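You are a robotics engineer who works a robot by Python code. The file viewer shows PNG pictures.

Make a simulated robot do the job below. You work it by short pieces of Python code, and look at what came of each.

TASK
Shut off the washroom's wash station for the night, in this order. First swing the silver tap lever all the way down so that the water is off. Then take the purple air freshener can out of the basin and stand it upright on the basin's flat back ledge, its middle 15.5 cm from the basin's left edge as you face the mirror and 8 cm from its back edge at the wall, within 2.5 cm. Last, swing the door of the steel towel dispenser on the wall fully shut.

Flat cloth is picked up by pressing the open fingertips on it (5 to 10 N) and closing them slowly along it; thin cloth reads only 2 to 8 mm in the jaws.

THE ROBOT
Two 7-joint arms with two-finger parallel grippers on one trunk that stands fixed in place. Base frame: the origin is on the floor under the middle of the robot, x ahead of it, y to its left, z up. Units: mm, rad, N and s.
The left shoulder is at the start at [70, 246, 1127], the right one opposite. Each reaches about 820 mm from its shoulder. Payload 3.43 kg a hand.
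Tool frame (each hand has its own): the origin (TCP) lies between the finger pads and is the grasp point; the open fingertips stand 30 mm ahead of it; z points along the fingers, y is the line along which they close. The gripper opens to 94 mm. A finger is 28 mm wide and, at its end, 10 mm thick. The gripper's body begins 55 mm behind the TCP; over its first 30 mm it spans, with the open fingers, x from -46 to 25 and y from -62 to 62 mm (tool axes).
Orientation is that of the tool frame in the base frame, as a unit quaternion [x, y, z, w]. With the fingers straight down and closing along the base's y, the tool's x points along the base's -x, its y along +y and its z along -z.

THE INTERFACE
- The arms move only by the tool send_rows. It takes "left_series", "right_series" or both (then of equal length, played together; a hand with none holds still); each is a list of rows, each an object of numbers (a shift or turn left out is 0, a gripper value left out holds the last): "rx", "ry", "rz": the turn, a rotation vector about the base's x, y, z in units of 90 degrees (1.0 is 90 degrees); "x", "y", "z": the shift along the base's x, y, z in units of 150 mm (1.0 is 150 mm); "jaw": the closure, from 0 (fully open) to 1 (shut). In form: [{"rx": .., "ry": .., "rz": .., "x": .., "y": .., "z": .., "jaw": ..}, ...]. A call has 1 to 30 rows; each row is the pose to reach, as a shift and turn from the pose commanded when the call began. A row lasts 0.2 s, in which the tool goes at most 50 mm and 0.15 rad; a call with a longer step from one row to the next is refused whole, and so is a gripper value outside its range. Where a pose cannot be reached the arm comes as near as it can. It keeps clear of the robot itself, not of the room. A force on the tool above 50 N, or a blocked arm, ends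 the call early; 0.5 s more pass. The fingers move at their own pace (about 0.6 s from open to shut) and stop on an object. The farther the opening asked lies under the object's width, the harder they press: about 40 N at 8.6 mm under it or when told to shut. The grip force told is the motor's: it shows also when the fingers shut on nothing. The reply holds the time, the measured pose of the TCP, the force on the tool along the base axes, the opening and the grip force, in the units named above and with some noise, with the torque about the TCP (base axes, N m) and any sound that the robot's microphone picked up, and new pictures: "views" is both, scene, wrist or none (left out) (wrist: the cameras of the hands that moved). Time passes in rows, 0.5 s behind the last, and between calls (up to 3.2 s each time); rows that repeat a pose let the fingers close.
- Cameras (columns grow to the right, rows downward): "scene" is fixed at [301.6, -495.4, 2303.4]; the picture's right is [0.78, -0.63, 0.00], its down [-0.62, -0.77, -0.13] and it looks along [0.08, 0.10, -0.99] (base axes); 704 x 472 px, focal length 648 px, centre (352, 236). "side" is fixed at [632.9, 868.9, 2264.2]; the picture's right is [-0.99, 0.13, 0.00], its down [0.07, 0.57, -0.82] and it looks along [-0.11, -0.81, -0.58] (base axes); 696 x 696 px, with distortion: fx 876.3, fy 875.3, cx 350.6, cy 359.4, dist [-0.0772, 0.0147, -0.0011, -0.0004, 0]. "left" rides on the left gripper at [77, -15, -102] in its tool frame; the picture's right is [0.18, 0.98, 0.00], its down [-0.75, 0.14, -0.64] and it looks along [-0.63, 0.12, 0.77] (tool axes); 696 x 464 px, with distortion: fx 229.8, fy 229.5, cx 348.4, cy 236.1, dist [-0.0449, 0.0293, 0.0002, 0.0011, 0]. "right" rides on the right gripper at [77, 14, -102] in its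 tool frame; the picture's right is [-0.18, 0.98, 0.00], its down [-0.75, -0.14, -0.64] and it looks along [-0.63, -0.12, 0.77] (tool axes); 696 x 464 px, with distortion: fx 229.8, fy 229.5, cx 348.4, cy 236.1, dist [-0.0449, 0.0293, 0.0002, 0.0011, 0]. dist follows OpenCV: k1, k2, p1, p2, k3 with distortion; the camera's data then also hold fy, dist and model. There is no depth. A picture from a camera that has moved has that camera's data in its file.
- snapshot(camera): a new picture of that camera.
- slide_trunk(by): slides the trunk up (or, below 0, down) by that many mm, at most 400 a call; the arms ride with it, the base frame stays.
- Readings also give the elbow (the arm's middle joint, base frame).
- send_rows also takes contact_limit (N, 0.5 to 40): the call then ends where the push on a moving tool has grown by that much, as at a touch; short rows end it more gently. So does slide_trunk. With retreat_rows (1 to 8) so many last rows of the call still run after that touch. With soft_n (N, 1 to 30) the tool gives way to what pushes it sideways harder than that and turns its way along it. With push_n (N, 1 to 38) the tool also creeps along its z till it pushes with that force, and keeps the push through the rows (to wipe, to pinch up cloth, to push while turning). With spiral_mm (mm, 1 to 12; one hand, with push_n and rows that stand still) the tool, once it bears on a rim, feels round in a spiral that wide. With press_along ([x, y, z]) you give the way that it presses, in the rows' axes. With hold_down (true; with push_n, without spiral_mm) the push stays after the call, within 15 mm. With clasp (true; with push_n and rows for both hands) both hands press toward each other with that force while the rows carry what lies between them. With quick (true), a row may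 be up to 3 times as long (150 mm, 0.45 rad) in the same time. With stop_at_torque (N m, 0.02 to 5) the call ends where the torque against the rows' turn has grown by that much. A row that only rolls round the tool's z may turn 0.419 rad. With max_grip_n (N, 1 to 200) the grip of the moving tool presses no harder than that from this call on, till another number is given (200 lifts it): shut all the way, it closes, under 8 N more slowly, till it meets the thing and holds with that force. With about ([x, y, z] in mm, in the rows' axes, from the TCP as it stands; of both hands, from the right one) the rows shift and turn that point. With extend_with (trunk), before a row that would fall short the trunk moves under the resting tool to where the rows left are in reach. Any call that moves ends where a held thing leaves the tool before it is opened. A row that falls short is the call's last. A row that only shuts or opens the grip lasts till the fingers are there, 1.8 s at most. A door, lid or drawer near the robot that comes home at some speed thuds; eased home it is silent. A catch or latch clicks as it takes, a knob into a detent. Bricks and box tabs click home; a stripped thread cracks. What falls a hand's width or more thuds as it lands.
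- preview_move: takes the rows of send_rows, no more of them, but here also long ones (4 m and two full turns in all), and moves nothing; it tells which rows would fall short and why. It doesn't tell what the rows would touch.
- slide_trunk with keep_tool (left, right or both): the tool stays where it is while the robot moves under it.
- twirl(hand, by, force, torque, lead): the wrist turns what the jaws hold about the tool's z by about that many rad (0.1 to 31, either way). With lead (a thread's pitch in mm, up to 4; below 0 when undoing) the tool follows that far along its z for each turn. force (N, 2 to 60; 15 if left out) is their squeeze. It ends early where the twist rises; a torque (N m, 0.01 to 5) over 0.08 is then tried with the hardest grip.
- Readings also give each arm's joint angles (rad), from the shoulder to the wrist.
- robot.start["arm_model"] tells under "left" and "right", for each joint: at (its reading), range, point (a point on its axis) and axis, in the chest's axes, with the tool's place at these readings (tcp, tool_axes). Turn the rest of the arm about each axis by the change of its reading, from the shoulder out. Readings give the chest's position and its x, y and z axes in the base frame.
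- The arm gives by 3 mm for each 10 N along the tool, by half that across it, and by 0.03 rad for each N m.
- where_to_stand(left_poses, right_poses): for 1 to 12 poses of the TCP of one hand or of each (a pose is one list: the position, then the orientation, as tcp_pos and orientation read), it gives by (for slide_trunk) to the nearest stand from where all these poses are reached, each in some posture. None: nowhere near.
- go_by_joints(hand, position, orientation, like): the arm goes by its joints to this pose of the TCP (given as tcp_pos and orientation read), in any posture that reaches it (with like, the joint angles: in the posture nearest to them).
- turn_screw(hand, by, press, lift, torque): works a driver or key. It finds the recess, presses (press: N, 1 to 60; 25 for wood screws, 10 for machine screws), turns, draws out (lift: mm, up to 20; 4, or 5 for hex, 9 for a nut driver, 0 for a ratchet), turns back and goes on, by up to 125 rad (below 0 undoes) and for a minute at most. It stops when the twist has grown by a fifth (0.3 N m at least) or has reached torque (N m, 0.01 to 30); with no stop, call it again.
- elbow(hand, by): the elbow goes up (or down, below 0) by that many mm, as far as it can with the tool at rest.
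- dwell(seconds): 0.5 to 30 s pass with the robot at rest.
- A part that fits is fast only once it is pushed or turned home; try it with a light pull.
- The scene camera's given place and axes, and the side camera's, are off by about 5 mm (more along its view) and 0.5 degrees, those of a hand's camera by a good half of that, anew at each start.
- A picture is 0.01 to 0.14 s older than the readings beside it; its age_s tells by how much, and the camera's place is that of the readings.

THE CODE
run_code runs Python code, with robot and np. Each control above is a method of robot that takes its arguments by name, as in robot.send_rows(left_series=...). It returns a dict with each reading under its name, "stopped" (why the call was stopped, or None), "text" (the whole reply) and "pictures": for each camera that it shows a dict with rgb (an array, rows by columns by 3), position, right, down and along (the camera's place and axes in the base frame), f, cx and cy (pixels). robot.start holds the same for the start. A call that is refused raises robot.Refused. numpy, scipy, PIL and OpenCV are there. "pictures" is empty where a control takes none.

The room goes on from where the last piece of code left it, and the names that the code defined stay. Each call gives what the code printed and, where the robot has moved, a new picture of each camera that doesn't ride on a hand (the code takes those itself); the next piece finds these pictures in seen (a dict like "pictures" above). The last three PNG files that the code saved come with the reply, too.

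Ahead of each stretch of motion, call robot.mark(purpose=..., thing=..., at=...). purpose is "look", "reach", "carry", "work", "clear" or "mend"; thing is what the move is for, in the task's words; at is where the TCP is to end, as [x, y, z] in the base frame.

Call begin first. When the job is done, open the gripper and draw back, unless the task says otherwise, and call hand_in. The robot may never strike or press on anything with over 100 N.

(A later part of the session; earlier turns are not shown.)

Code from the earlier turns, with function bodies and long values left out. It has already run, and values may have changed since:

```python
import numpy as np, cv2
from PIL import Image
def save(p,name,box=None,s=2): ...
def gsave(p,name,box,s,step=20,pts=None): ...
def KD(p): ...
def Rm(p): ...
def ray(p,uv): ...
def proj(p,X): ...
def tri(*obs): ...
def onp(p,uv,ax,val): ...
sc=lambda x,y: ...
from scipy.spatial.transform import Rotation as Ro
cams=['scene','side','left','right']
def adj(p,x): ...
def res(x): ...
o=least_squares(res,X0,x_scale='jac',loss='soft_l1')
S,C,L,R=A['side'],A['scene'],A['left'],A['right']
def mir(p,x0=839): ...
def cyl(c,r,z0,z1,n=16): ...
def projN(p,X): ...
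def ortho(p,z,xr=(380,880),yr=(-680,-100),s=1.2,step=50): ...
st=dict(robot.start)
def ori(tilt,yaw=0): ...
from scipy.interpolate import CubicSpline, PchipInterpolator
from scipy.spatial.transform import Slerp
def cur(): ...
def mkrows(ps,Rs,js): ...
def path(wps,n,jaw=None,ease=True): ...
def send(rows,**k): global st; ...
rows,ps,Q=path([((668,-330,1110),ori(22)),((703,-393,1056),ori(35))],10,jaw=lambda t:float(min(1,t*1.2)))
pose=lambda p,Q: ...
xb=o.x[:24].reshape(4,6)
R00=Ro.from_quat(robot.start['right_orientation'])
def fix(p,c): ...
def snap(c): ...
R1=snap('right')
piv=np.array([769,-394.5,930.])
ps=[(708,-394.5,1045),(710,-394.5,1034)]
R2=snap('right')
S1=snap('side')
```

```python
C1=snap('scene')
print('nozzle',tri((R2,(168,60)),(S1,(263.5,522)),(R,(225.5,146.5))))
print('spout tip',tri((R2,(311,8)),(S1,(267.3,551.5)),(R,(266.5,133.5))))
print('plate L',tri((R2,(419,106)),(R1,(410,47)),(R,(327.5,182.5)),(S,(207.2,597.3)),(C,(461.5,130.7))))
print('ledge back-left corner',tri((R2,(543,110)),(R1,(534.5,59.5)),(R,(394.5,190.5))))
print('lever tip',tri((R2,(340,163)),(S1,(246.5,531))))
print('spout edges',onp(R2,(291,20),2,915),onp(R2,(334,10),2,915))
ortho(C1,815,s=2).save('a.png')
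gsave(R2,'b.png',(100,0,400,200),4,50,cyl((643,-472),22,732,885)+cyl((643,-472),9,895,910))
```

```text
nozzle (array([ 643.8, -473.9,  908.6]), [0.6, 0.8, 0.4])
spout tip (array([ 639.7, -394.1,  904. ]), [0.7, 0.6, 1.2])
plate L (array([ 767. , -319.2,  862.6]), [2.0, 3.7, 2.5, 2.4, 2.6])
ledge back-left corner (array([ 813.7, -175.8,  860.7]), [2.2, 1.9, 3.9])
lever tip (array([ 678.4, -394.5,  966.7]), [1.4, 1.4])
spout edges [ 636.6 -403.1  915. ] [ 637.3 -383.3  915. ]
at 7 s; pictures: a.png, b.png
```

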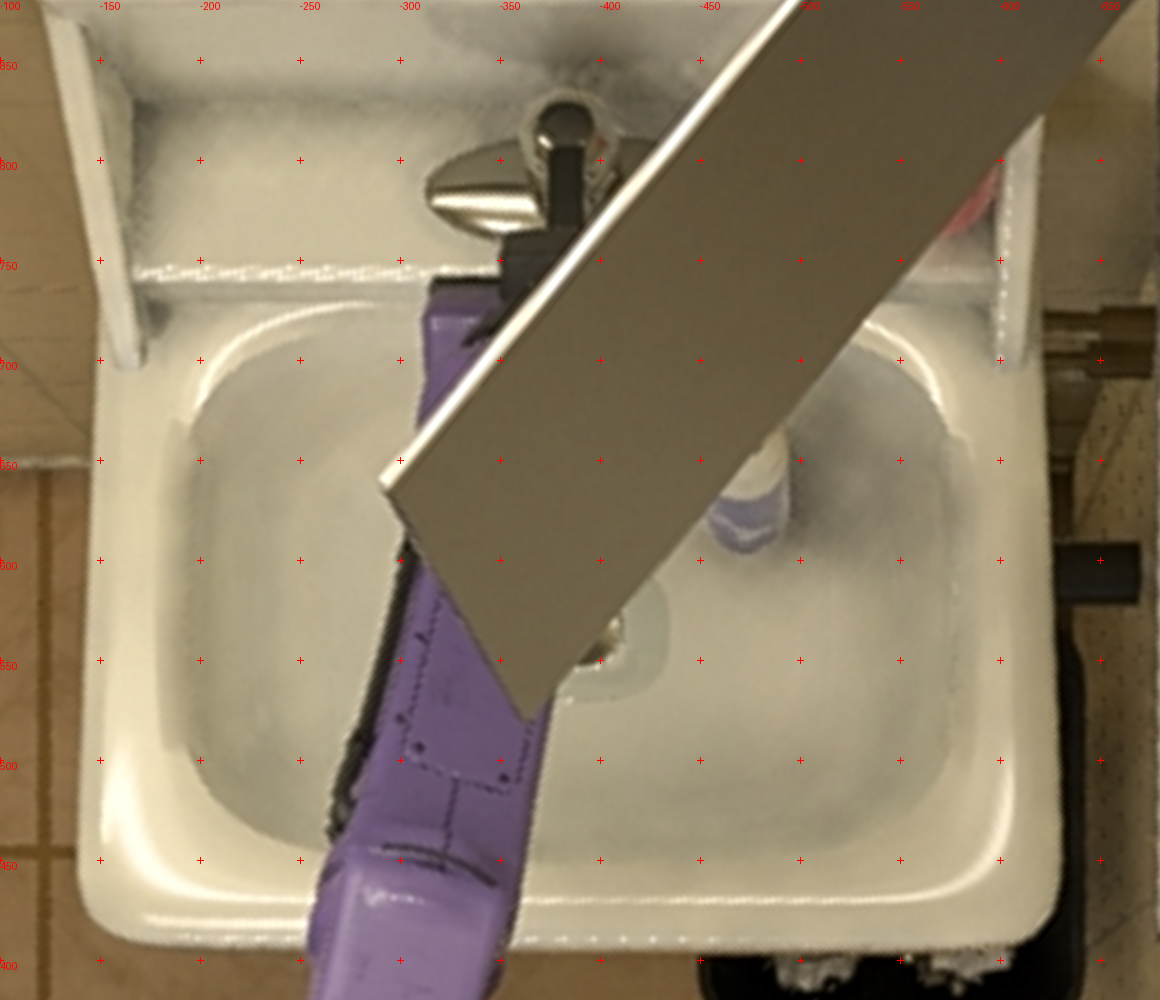

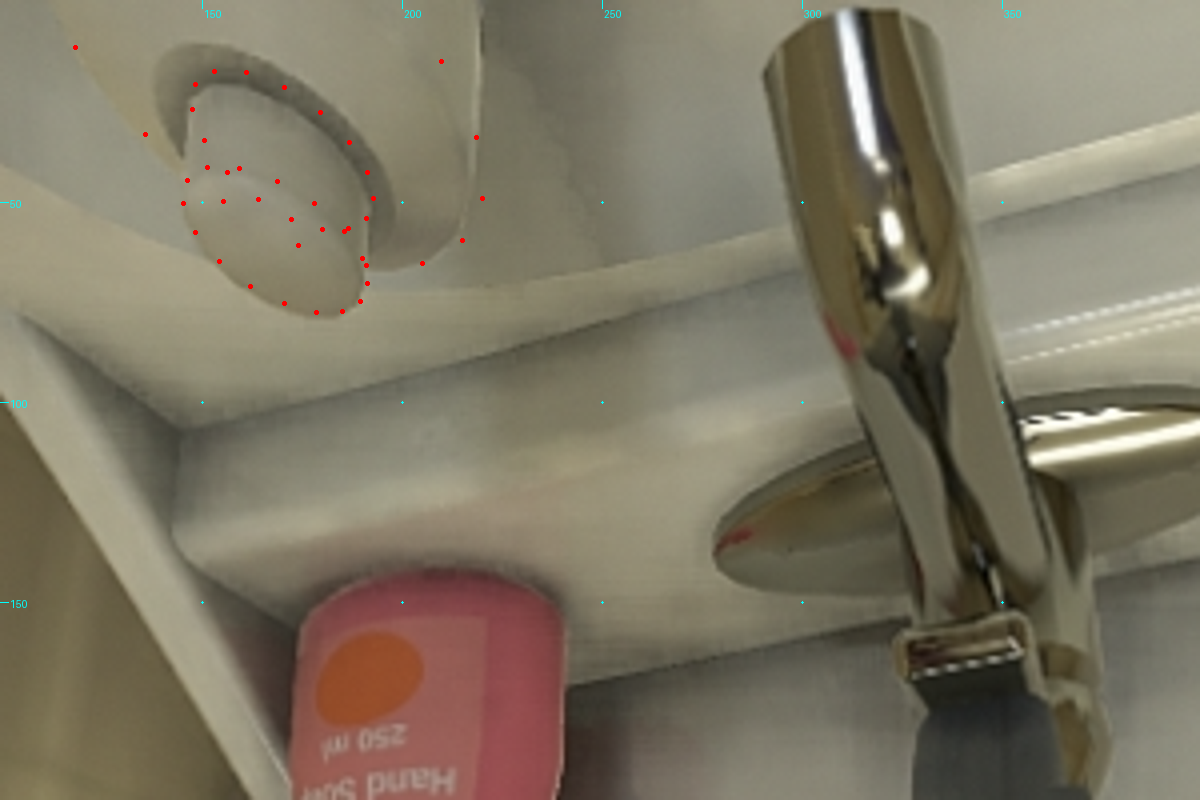

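```python
G=np.array([643.5,-472.5,859.]);QG=ori(35,15)
rows,ps,Q=path([((670,-412,1010),ori(35,2)),((620,-477,965),ori(35,13)),((622,-478,900),QG),(G,QG)],14,jaw=lambda t:float(1-0.78*np.clip((t-.18)/.35,0,1)))
print(np.c_[ps.round(),[round(w['jaw'],2) for w in rows]])
pv=robot.preview_move(right_series=rows)['text'];print(pv)
if 'every row' in pv:
    robot.mark(purpose='reach',thing='purple air freshener can',at=list(G))
    r=send(rows)
    R3=snap('right');S1=snap('side')
    gsave(R3,'a.png',(0,0,696,464),2,50,cyl((643.5,-472.5),22,732,850))
    gsave(S1,'b.png',(180,440,380,640),6,20)
```

```text
[[ 6.810e+02 -3.990e+02  1.002e+03  1.000e+00]
 [ 6.730e+02 -4.080e+02  1.009e+03  1.000e+00]
 [ 6.620e+02 -4.220e+02  1.009e+03  1.000e+00]
 [ 6.480e+02 -4.390e+02  1.002e+03  8.300e-01]
 [ 6.350e+02 -4.560e+02  9.930e+02  6.500e-01]
 [ 6.250e+02 -4.700e+02  9.810e+02  4.700e-01]
 [ 6.200e+02 -4.770e+02  9.680e+02  2.900e-01]
 [ 6.200e+02 -4.770e+02  9.530e+02  2.200e-01]
 [ 6.210e+02 -4.780e+02  9.330e+02  2.200e-01]
 [ 6.210e+02 -4.780e+02  9.120e+02  2.200e-01]
 [ 6.230e+02 -4.780e+02  8.940e+02  2.200e-01]
 [ 6.310e+02 -4.760e+02  8.770e+02  2.200e-01]
 [ 6.390e+02 -4.740e+02  8.650e+02  2.200e-01]
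 [ 6.440e+02 -4.720e+02  8.590e+02  2.200e-01]]
every row is in reach
clock: 9.8
right_tcp_pos: [643.1, -471.3, 858.1]
right_orientation: [-0.125, 0.948, 0.039, 0.291]
right_ft_force: [0.1, -0.6, -1.3]
right_ft_torque: [-0.02, 0.01, 0.0]
right_width: 73.7
right_grasp_force: 0.1
right_joint angles: [2.08, 0.785, 0.22, 1.229, -0.044, -0.463, -0.737]
right_elbow: [268.6, -446.2, 1203.9]
right joints allow a turn about the tool's z of: [4.363, -2.793]
trunk travel left (down, up): [-707.0, 133.0]
chest position: [0.0, 0.3, 1126.6]
chest axes: [[1.0, 0.0, -0.0003], [0.0, 1.0, 0.0001], [0.0003, -0.0001, 1.0]]
at 10 s; pictures: scene, side, a.png, b.png
```

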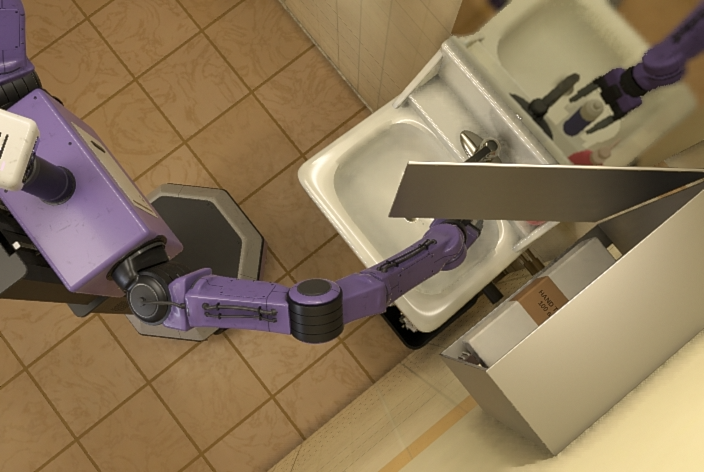

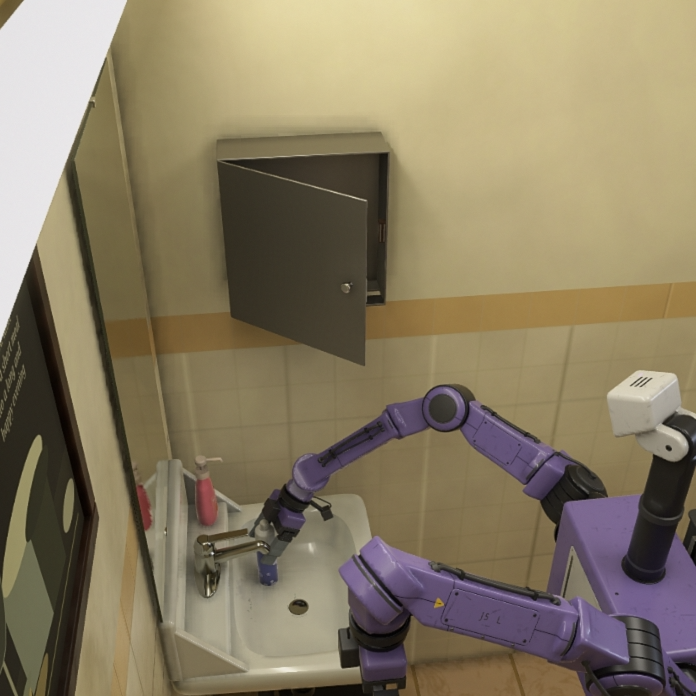

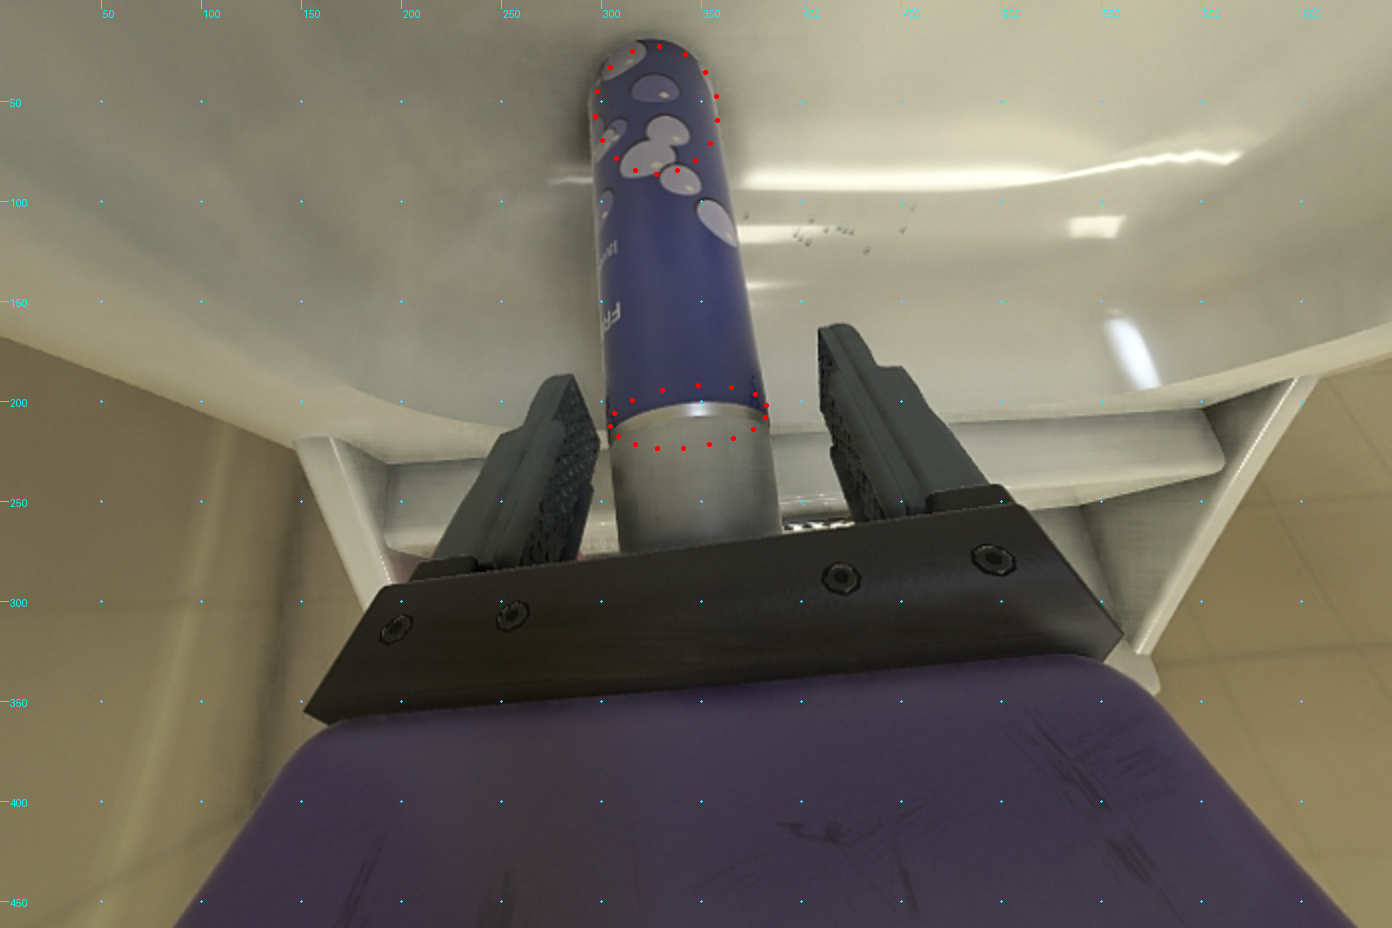

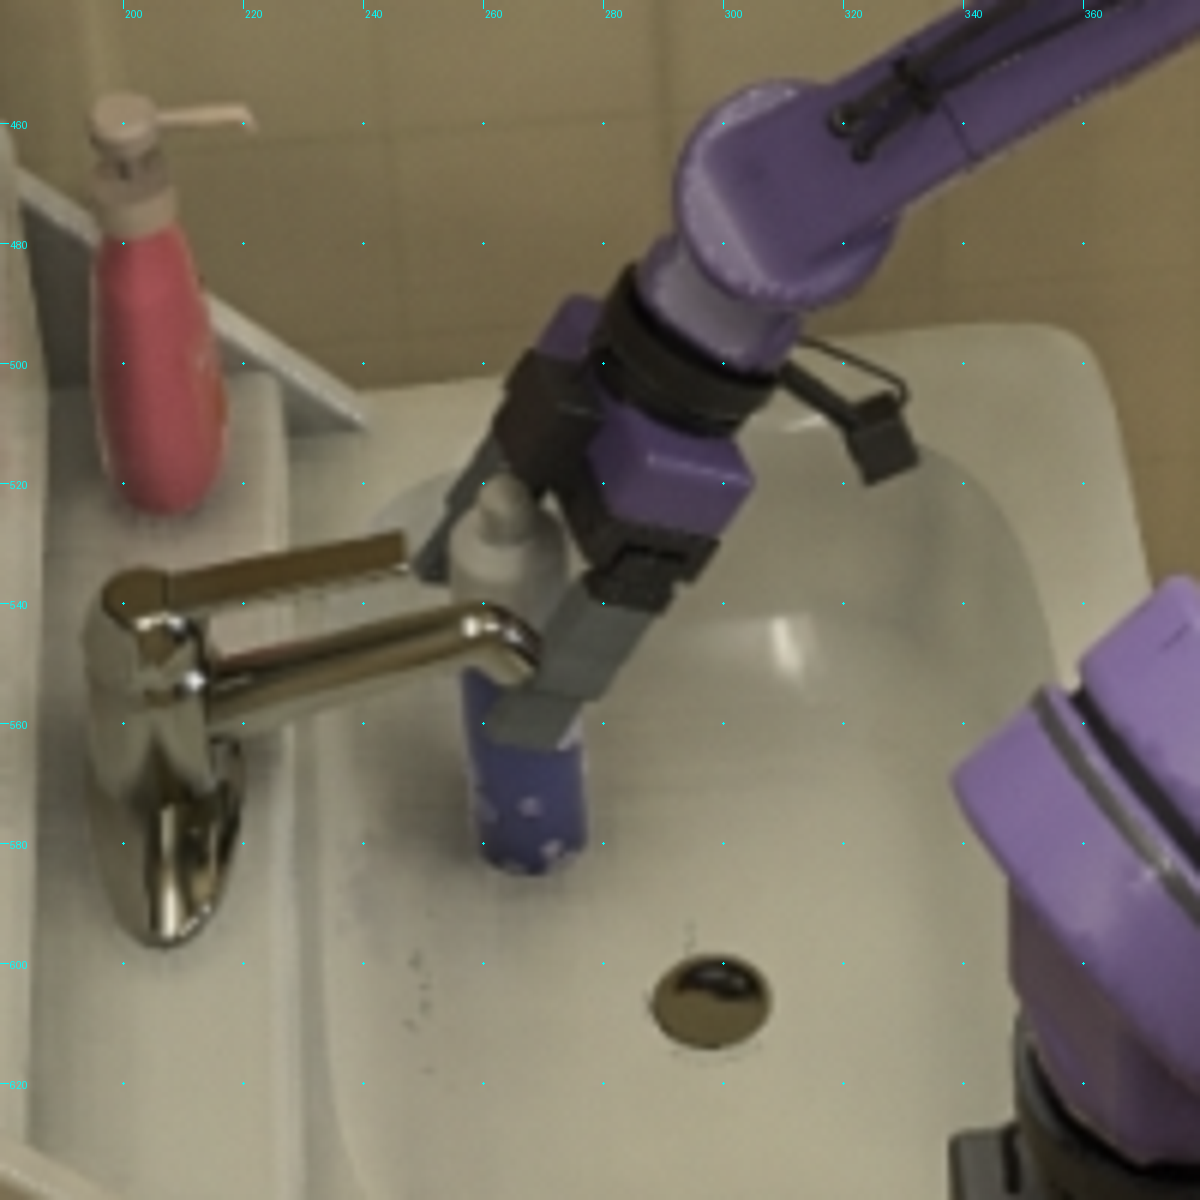

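```python
r=send([dict(y=-1/150,jaw=1.0)],max_grip_n=30)
if 38<r['right_width']<48:
    pG,RG=cur()
    yawd=lambda a:Ro.from_euler('z',a,degrees=True)*RG
    rows,ps,Q=path([((630,-478,915),yawd(0)),((588,-455,980),yawd(-3)),((574,-390,1005),yawd(-8)),((610,-312,1016),yawd(-13)),((700,-288,1018),yawd(-15)),((761,-289,1006),yawd(-15))],19)
    print(ps.round())
    pv=robot.preview_move(right_series=rows)['text'];print(pv)
    if 'every row' in pv:
        robot.mark(purpose='carry',thing='purple air freshener can',at=[761,-290,989])
        r=send(rows)
R4=snap('right');S1=snap('side');C1=snap('scene')
gsave(R4,'a.png',(0,0,696,464),2,50,cyl((761,-290),22.5,861,861))
gsave(S1,'b.png',(140,470,340,670),6,20,cyl((761,-290),22.5,861,861))
```

```text
clock: 10.9
right_tcp_pos: [642.5, -470.9, 858.8]
right_orientation: [-0.124, 0.947, 0.039, 0.293]
right_ft_force: [-0.3, 0.7, 0.7]
right_ft_torque: [0.02, 0.03, 0.01]
right_width: 46.0
right_grasp_force: 27.5
right_joint angles: [2.082, 0.787, 0.218, 1.229, -0.044, -0.464, -0.738]
right_elbow: [267.4, -446.8, 1202.1]
right joints allow a turn about the tool's z of: [4.363, -2.793]
trunk travel left (down, up): [-707.0, 133.0]
chest position: [-0.1, 0.4, 1126.6]
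chest axes: [[1.0, 0.0, -0.0001], [0.0, 1.0, 0.0001], [0.0001, -0.0001, 1.0]]
[[ 641. -473.  868.]
 [ 638. -477.  888.]
 [ 631. -478.  912.]
 [ 619. -475.  936.]
 [ 603. -468.  959.]
 [ 590. -457.  978.]
 [ 582. -440.  990.]
 [ 576. -414.  999.]
 [ 574. -387. 1006.]
 [ 580. -360. 1010.]
 [ 592. -334. 1014.]
 [ 607. -314. 1016.]
 [ 626. -304. 1017.]
 [ 652. -295. 1017.]
 [ 680. -289. 1018.]
 [ 707. -288. 1018.]
 [ 733. -288. 1014.]
 [ 752. -289. 1009.]
 [ 761. -289. 1006.]]
every row is in reach
clock: 15.4
right_tcp_pos: [762.8, -291.4, 1005.4]
right_orientation: [-0.001, 0.955, 0.003, 0.296]
right_ft_force: [0.1, -0.4, -1.1]
right_ft_torque: [0.04, 0.01, -0.01]
right_width: 45.7
right_grasp_force: 27.3
right_joint angles: [2.117, 0.086, -0.002, 0.901, 0.208, -0.717, 0.082]
right_elbow: [332.6, -269.3, 1251.1]
right joints allow a turn about the tool's z of: [3.142, -3.491]
trunk travel left (down, up): [-707.0, 133.0]
chest position: [0.1, 0.3, 1126.6]
chest axes: [[1.0, 0.0, -0.0004], [0.0, 1.0, 0.0002], [0.0004, -0.0002, 1.0]]
at 15 s; pictures: scene, side, a.png, b.png
```

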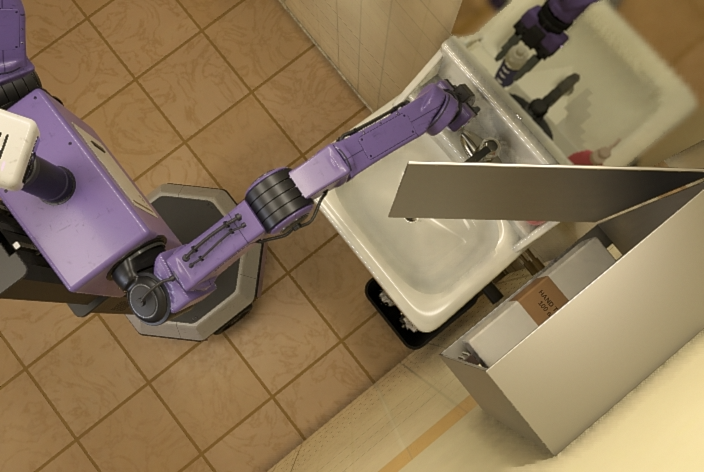

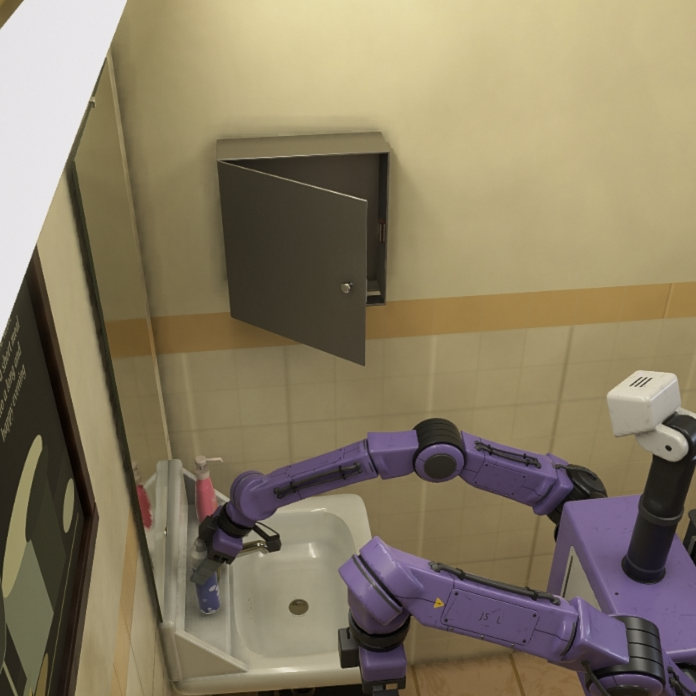

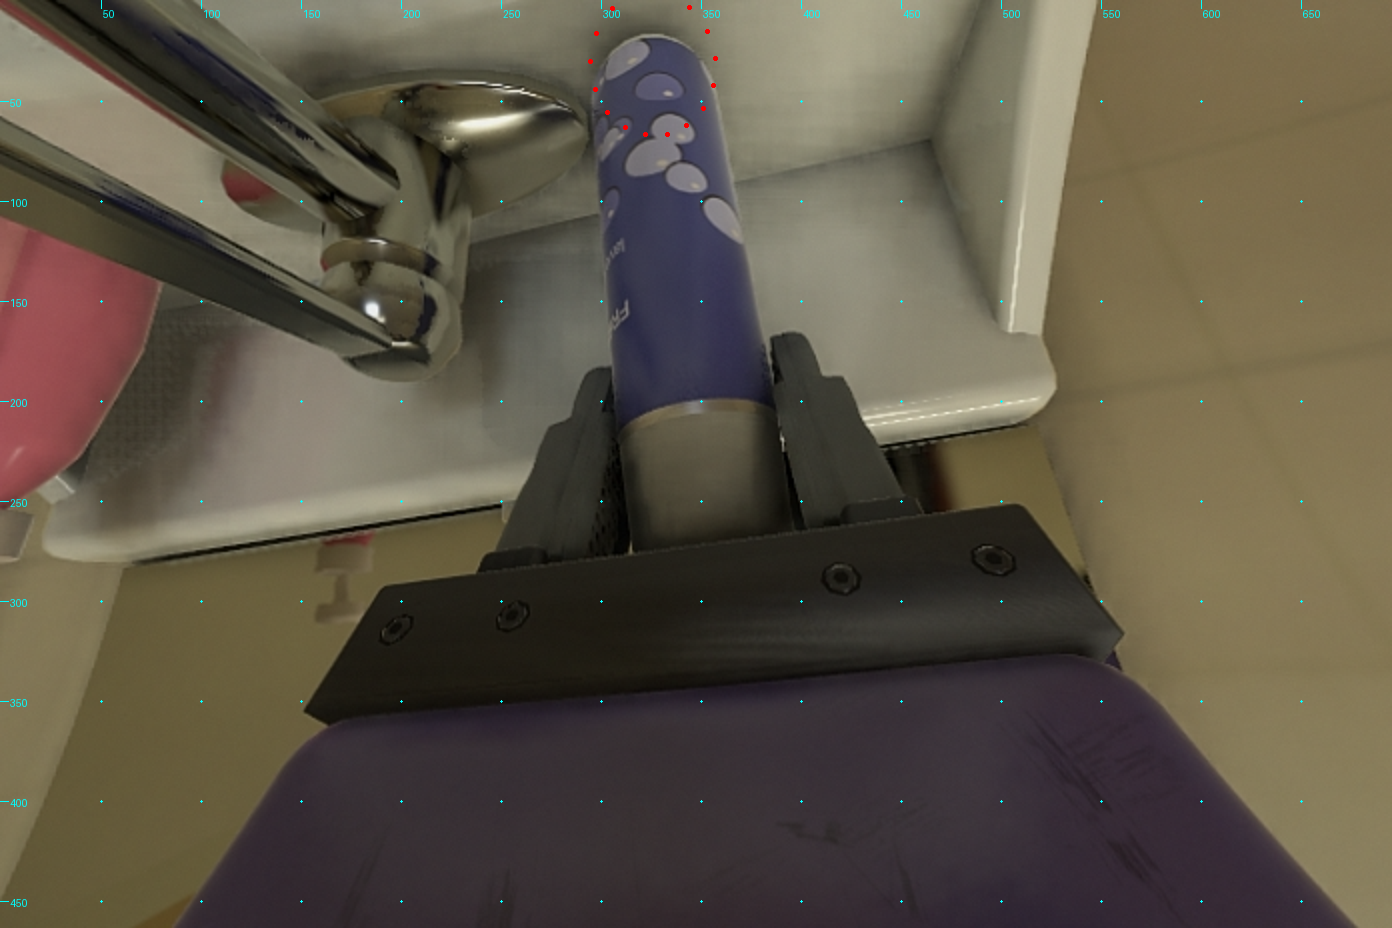

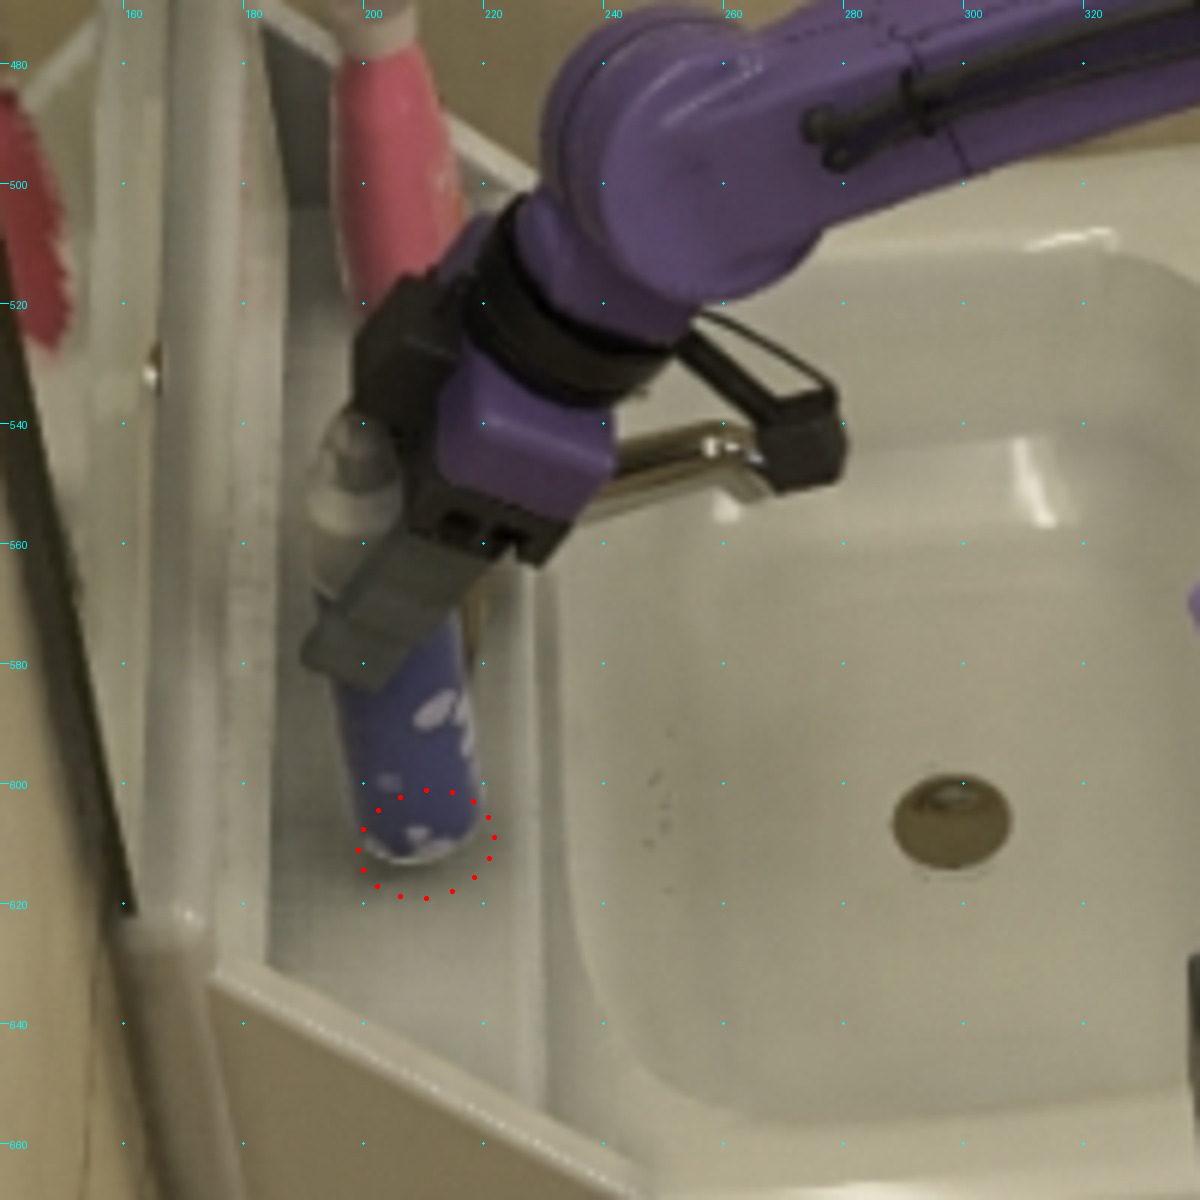

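```python
print('plate tip',onp(R4,(293,66),2,863))
rows=[dict(x=-1.5/150,y=1.0/150,z=-d/150) for d in (4,8,11,13,15,17,19,21,23)]
r=send(rows,contact_limit=4)
R5=snap('right');S1=snap('side')
gsave(R5,'a.png',(150,0,500,280),4,50,cyl((761,-290),22.5,861,861))
gsave(S1,'b.png',(140,470,340,670),6,20,cyl((761,-290),22.5,861,861))
```

```text
plate tip [ 774.  -320.9  863. ]
clock: 17.2
right_tcp_pos: [760.4, -289.9, 995.0]
right_orientation: [-0.001, 0.955, 0.003, 0.296]
right_ft_force: [-0.3, 0.2, 0.7]
right_ft_torque: [-0.05, -0.04, -0.02]
right_width: 45.7
right_grasp_force: 26.7
right_joint angles: [2.114, 0.086, -0.003, 0.929, 0.201, -0.679, 0.07]
right_elbow: [331.6, -269.8, 1249.8]
right joints allow a turn about the tool's z of: [3.316, -3.665]
trunk travel left (down, up): [-707.0, 133.0]
chest position: [0.0, 0.4, 1126.6]
chest axes: [[1.0, 0.0, -0.0003], [0.0, 1.0, 0.0001], [0.0003, -0.0001, 1.0]]
stopped in row 7 (right hand): the force on the tool changed by as much as was asked; the commanded pose now lies on the row's line, as far along as the tool got
at 17 s; pictures: scene, side, a.png, b.png
```

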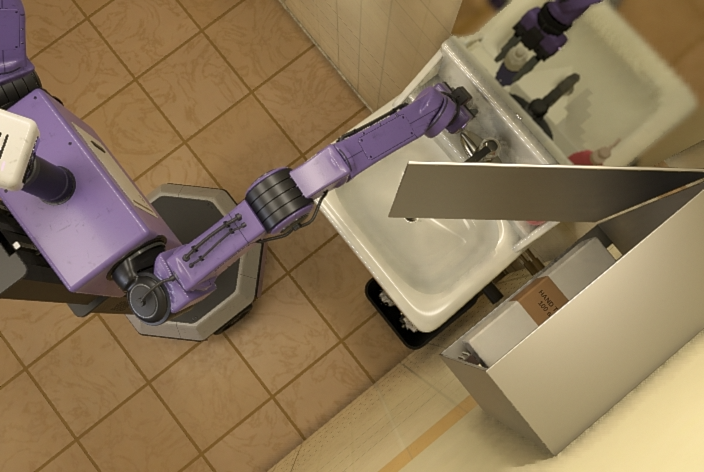

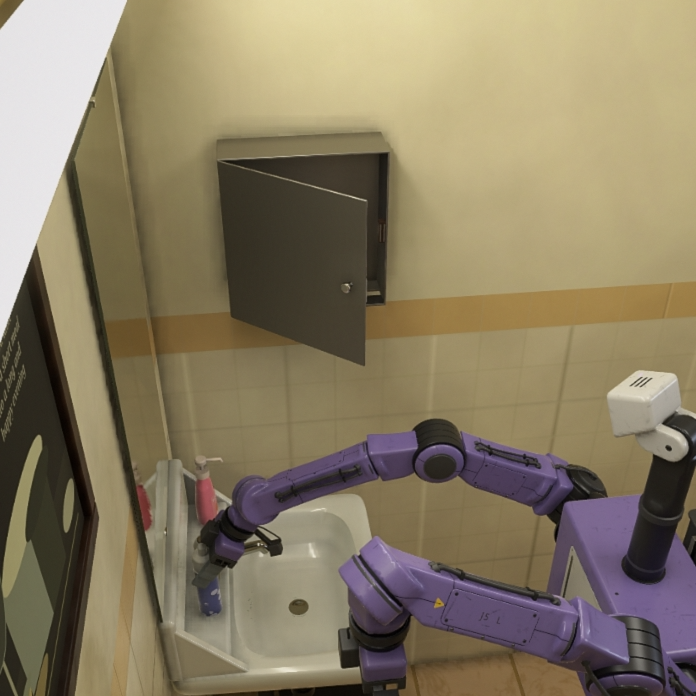

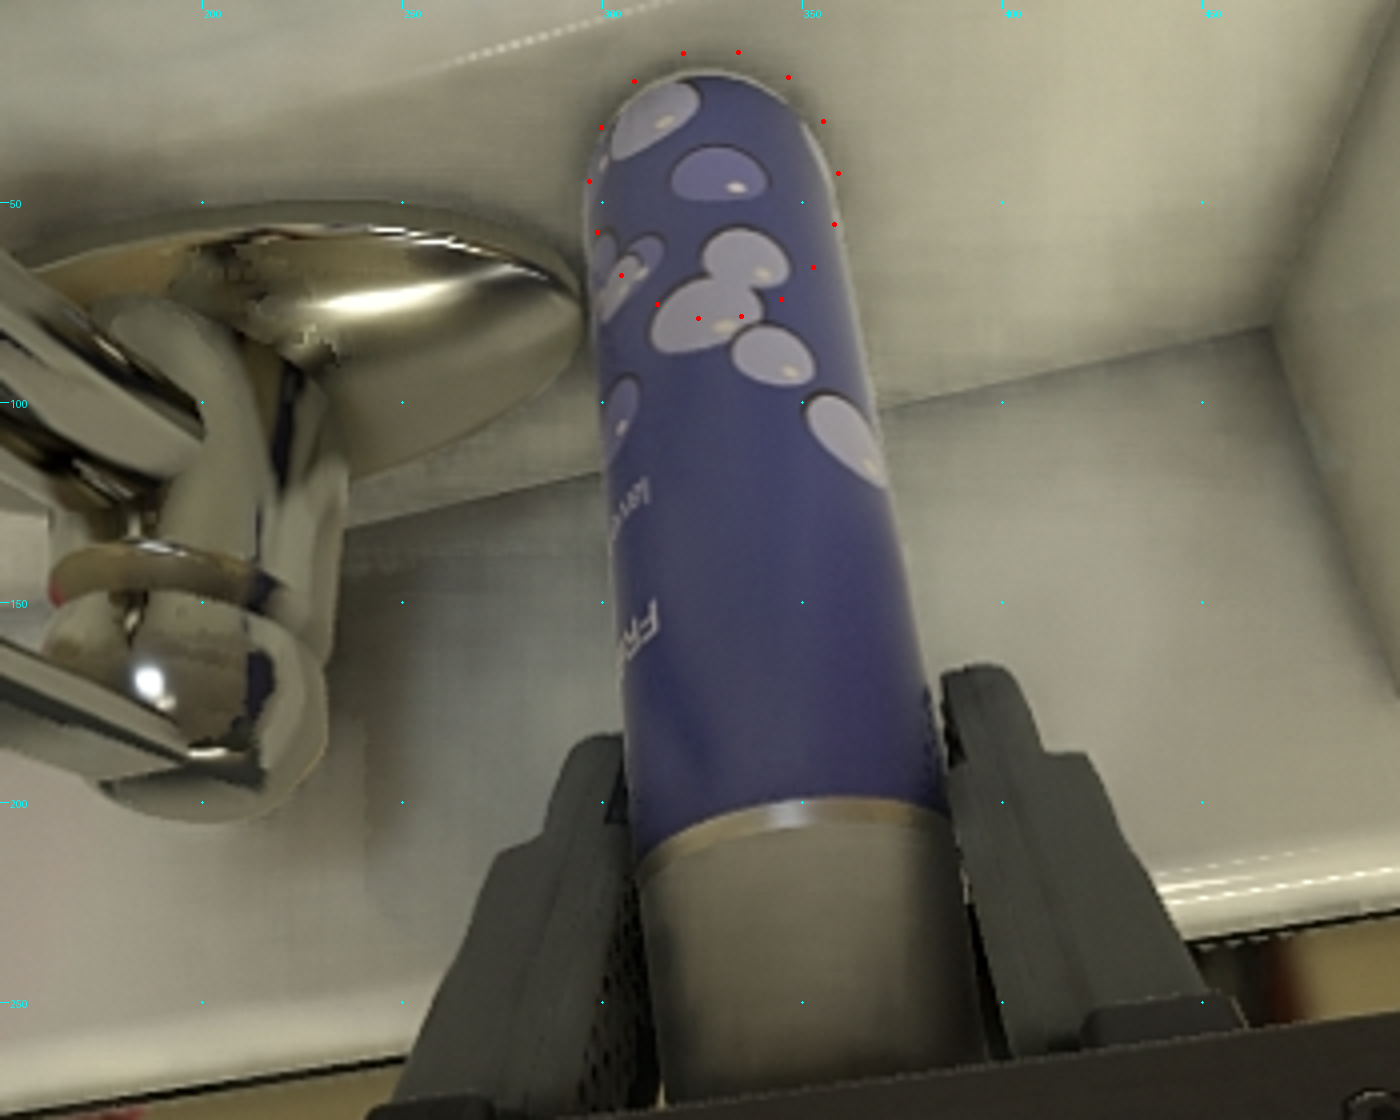

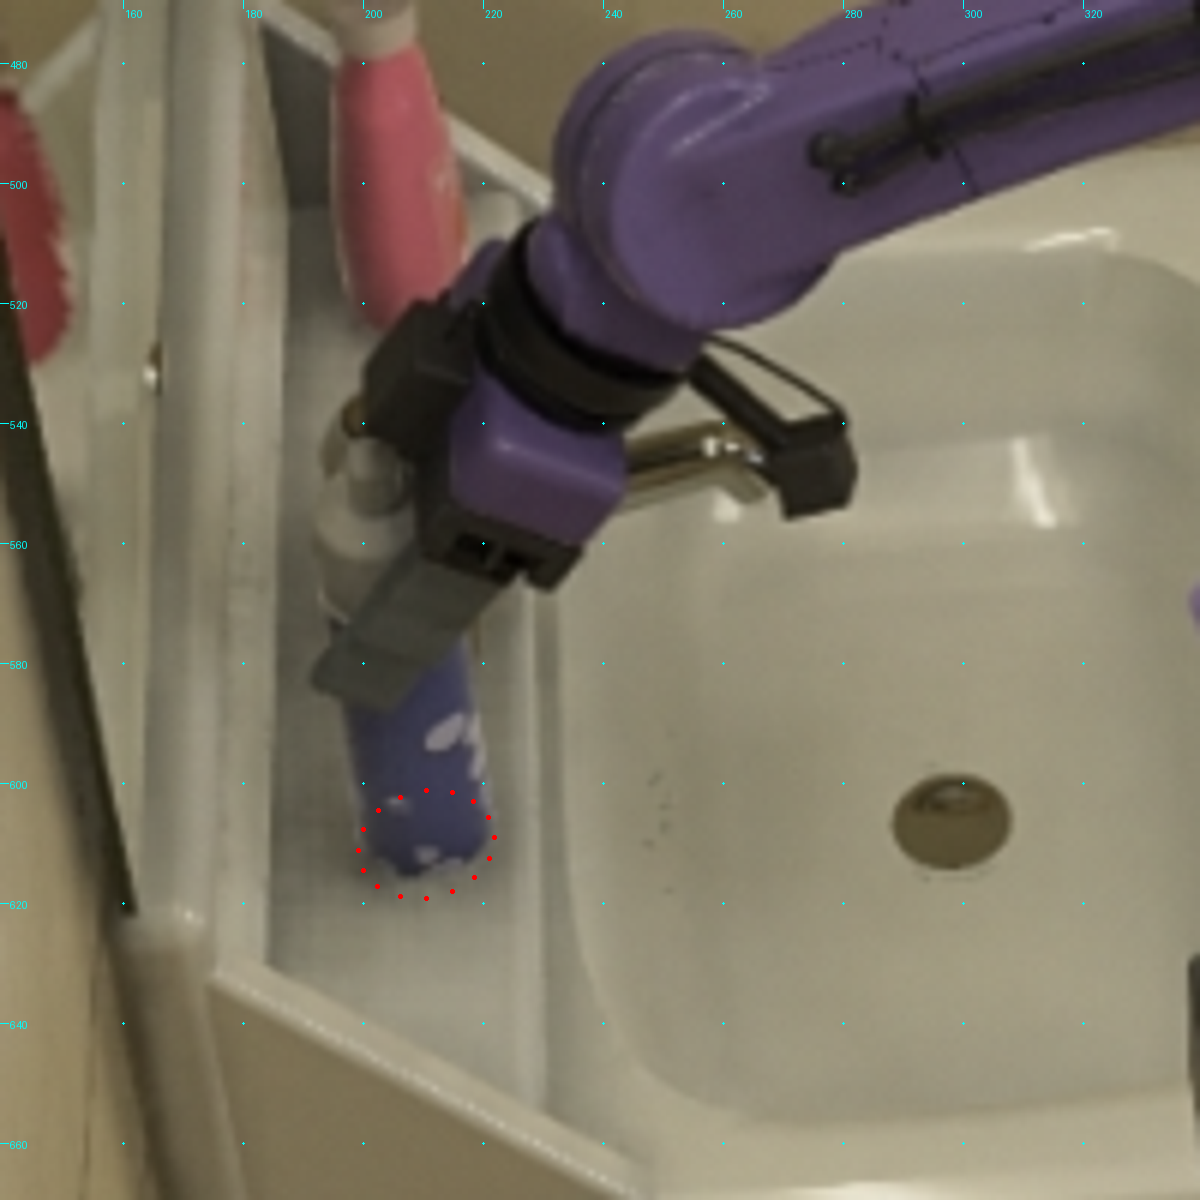

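```python
c5=(150+1271/4-.5,325/4-.5)
print(tri((R2,(543,110)),(R1,(534.5,59.5)),(R,(394.5,190.5)),(R5,c5),(R4,(465,69.5))))
print(tri((R2,(543,110)),(R1,(534.5,59.5)),(R5,c5),(R4,(465,69.5))))
for z in (860,863,866,869):
    print(z,'corner',[list(onp(p,uv,2,z)[:2]) for p,uv in [(R2,(543,110)),(R1,(534.5,59.5)),(R,(394.5,190.5)),(R5,c5)]],'S back',onp(S,(184.5,630),2,z)[0],'can front',onp(R5,(326,17),2,z))
print([onp(R3,(325,19),2,z) for z in (728,731,734)])
ims=[ortho(p,866,(690,860),(-420,-120),2.4,20) for p in (C1,R1,R2,R5)]
W,H=ims[0].size;im=Image.new('RGB',(2*W,2*H))
for i,k in enumerate(ims): im.paste(k,((i%2)*W,(i//2)*H))
im.save('c.png')
gsave(R5,'a.png',(260,0,380,110),10,50)
```

```text
(array([ 813.6, -175.8,  860.6]), [2.2, 1.8, 4.0, 0.2, 0.2])
(array([ 811.3, -176.4,  861.6]), [1.2, 0.9, 0.8, 0.9])
860 corner [[np.float64(812.5), np.float64(-174.0)], [np.float64(811.8), np.float64(-175.9)], [np.float64(818.0), np.float64(-177.4)], [np.float64(814.1), np.float64(-175.3)]] S back 811.8 can front [ 741.8 -287.1  860. ]
863 corner [[np.float64(808.3), np.float64(-177.5)], [np.float64(808.9), np.float64(-178.5)], [np.float64(816.3), np.float64(-177.8)], [np.float64(811.1), np.float64(-177.1)]] S back 811.4 can front [ 740.1 -286.9  863. ]
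866 corner [[np.float64(804.1), np.float64(-180.9)], [np.float64(806.0), np.float64(-181.0)], [np.float64(814.6), np.float64(-178.2)], [np.float64(808.2), np.float64(-178.8)]] S back 811.0 can front [ 738.4 -286.7  866. ]
869 corner [[np.float64(799.9), np.float64(-184.4)], [np.float64(803.1), np.float64(-183.6)], [np.float64(812.8), np.float64(-178.5)], [np.float64(805.3), np.float64(-180.5)]] S back 810.7 can front [ 736.7 -286.5  869. ]
[array([ 622.1, -474.8,  728. ]), array([ 620.4, -475.1,  731. ]), array([ 618.7, -475.3,  734. ])]
at 17 s; pictures: c.png, a.png
```

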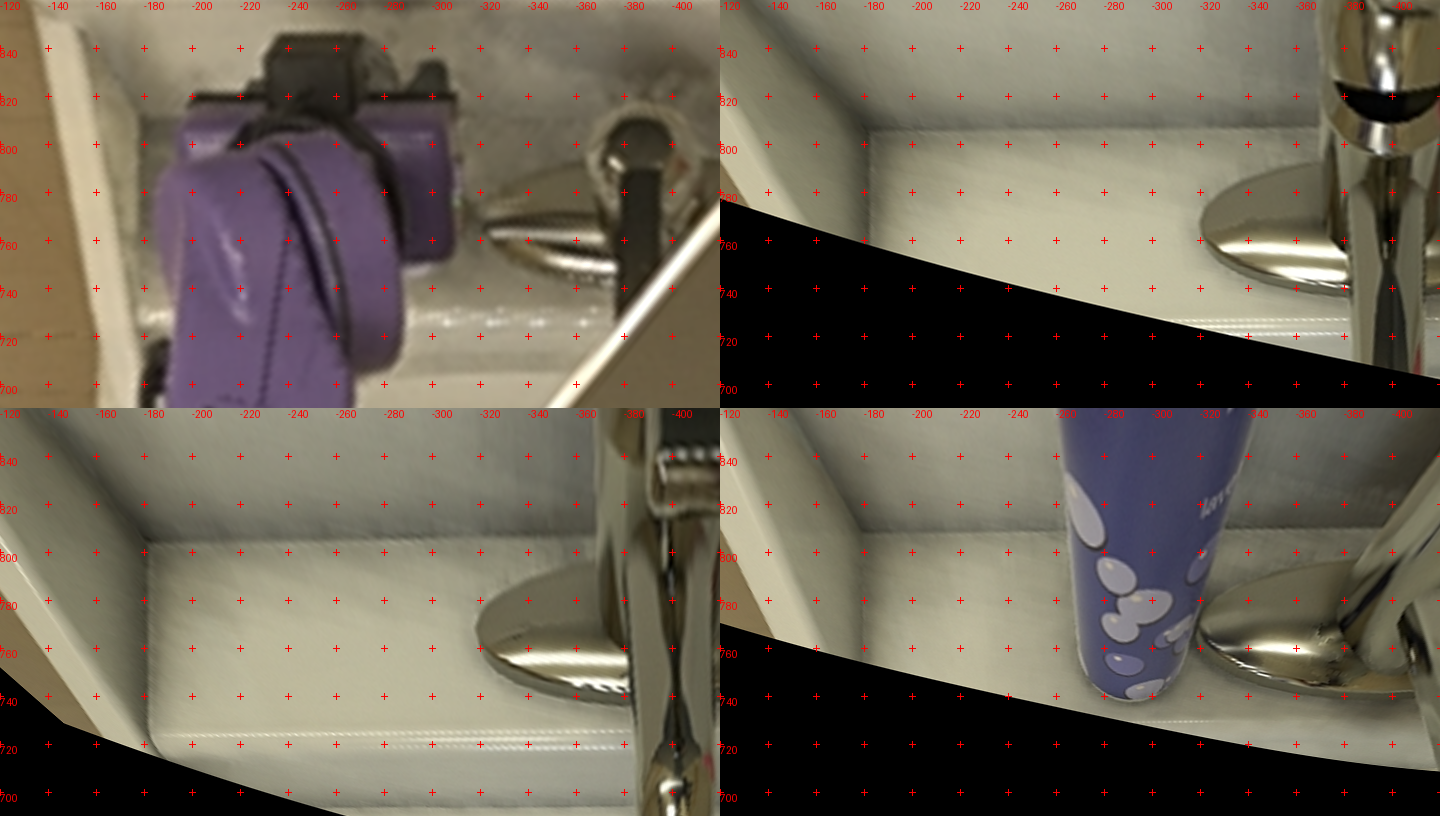

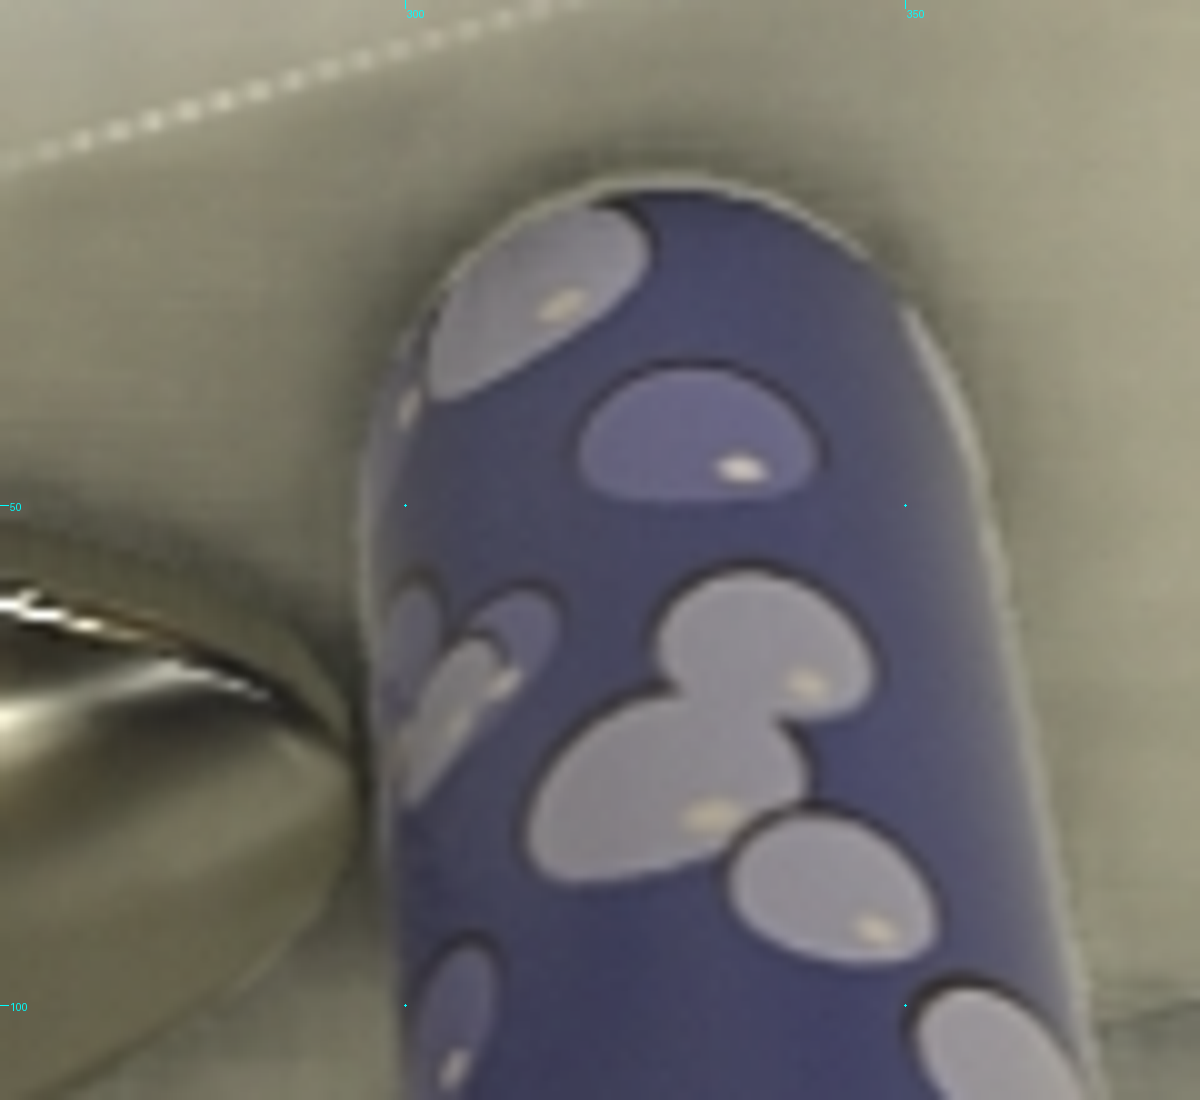

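```python
robot.mark(purpose='clear',thing='purple air freshener can',at=[690,-288,1060])
r=send([dict(jaw=0.45),dict(jaw=0.25)])
R6=snap('right');S1=snap('side')
gsave(R6,'a.png',(150,0,500,280),4,50,cyl((761,-290),22.5,864,990))
```

```text
clock: 18.2
right_tcp_pos: [760.1, -289.1, 994.6]
right_orientation: [-0.001, 0.955, 0.003, 0.296]
right_ft_force: [-0.3, -0.4, -0.1]
right_mean force: [-0.11, -0.16, 0.22]
right_ft_torque: [-0.02, 0.01, -0.01]
right_width: 70.5
right_grasp_force: 0.1
right_joint angles: [2.112, 0.084, -0.003, 0.927, 0.201, -0.677, 0.068]
right_elbow: [333.6, -271.2, 1249.5]
right joints allow a turn about the tool's z of: [3.316, -3.665]
trunk travel left (down, up): [-707.0, 133.0]
chest position: [0.0, 0.5, 1126.6]
chest axes: [[1.0, 0.0, -0.0002], [0.0, 1.0, 0.0], [0.0002, 0.0, 1.0]]
at 18 s; pictures: scene, side, a.png
```

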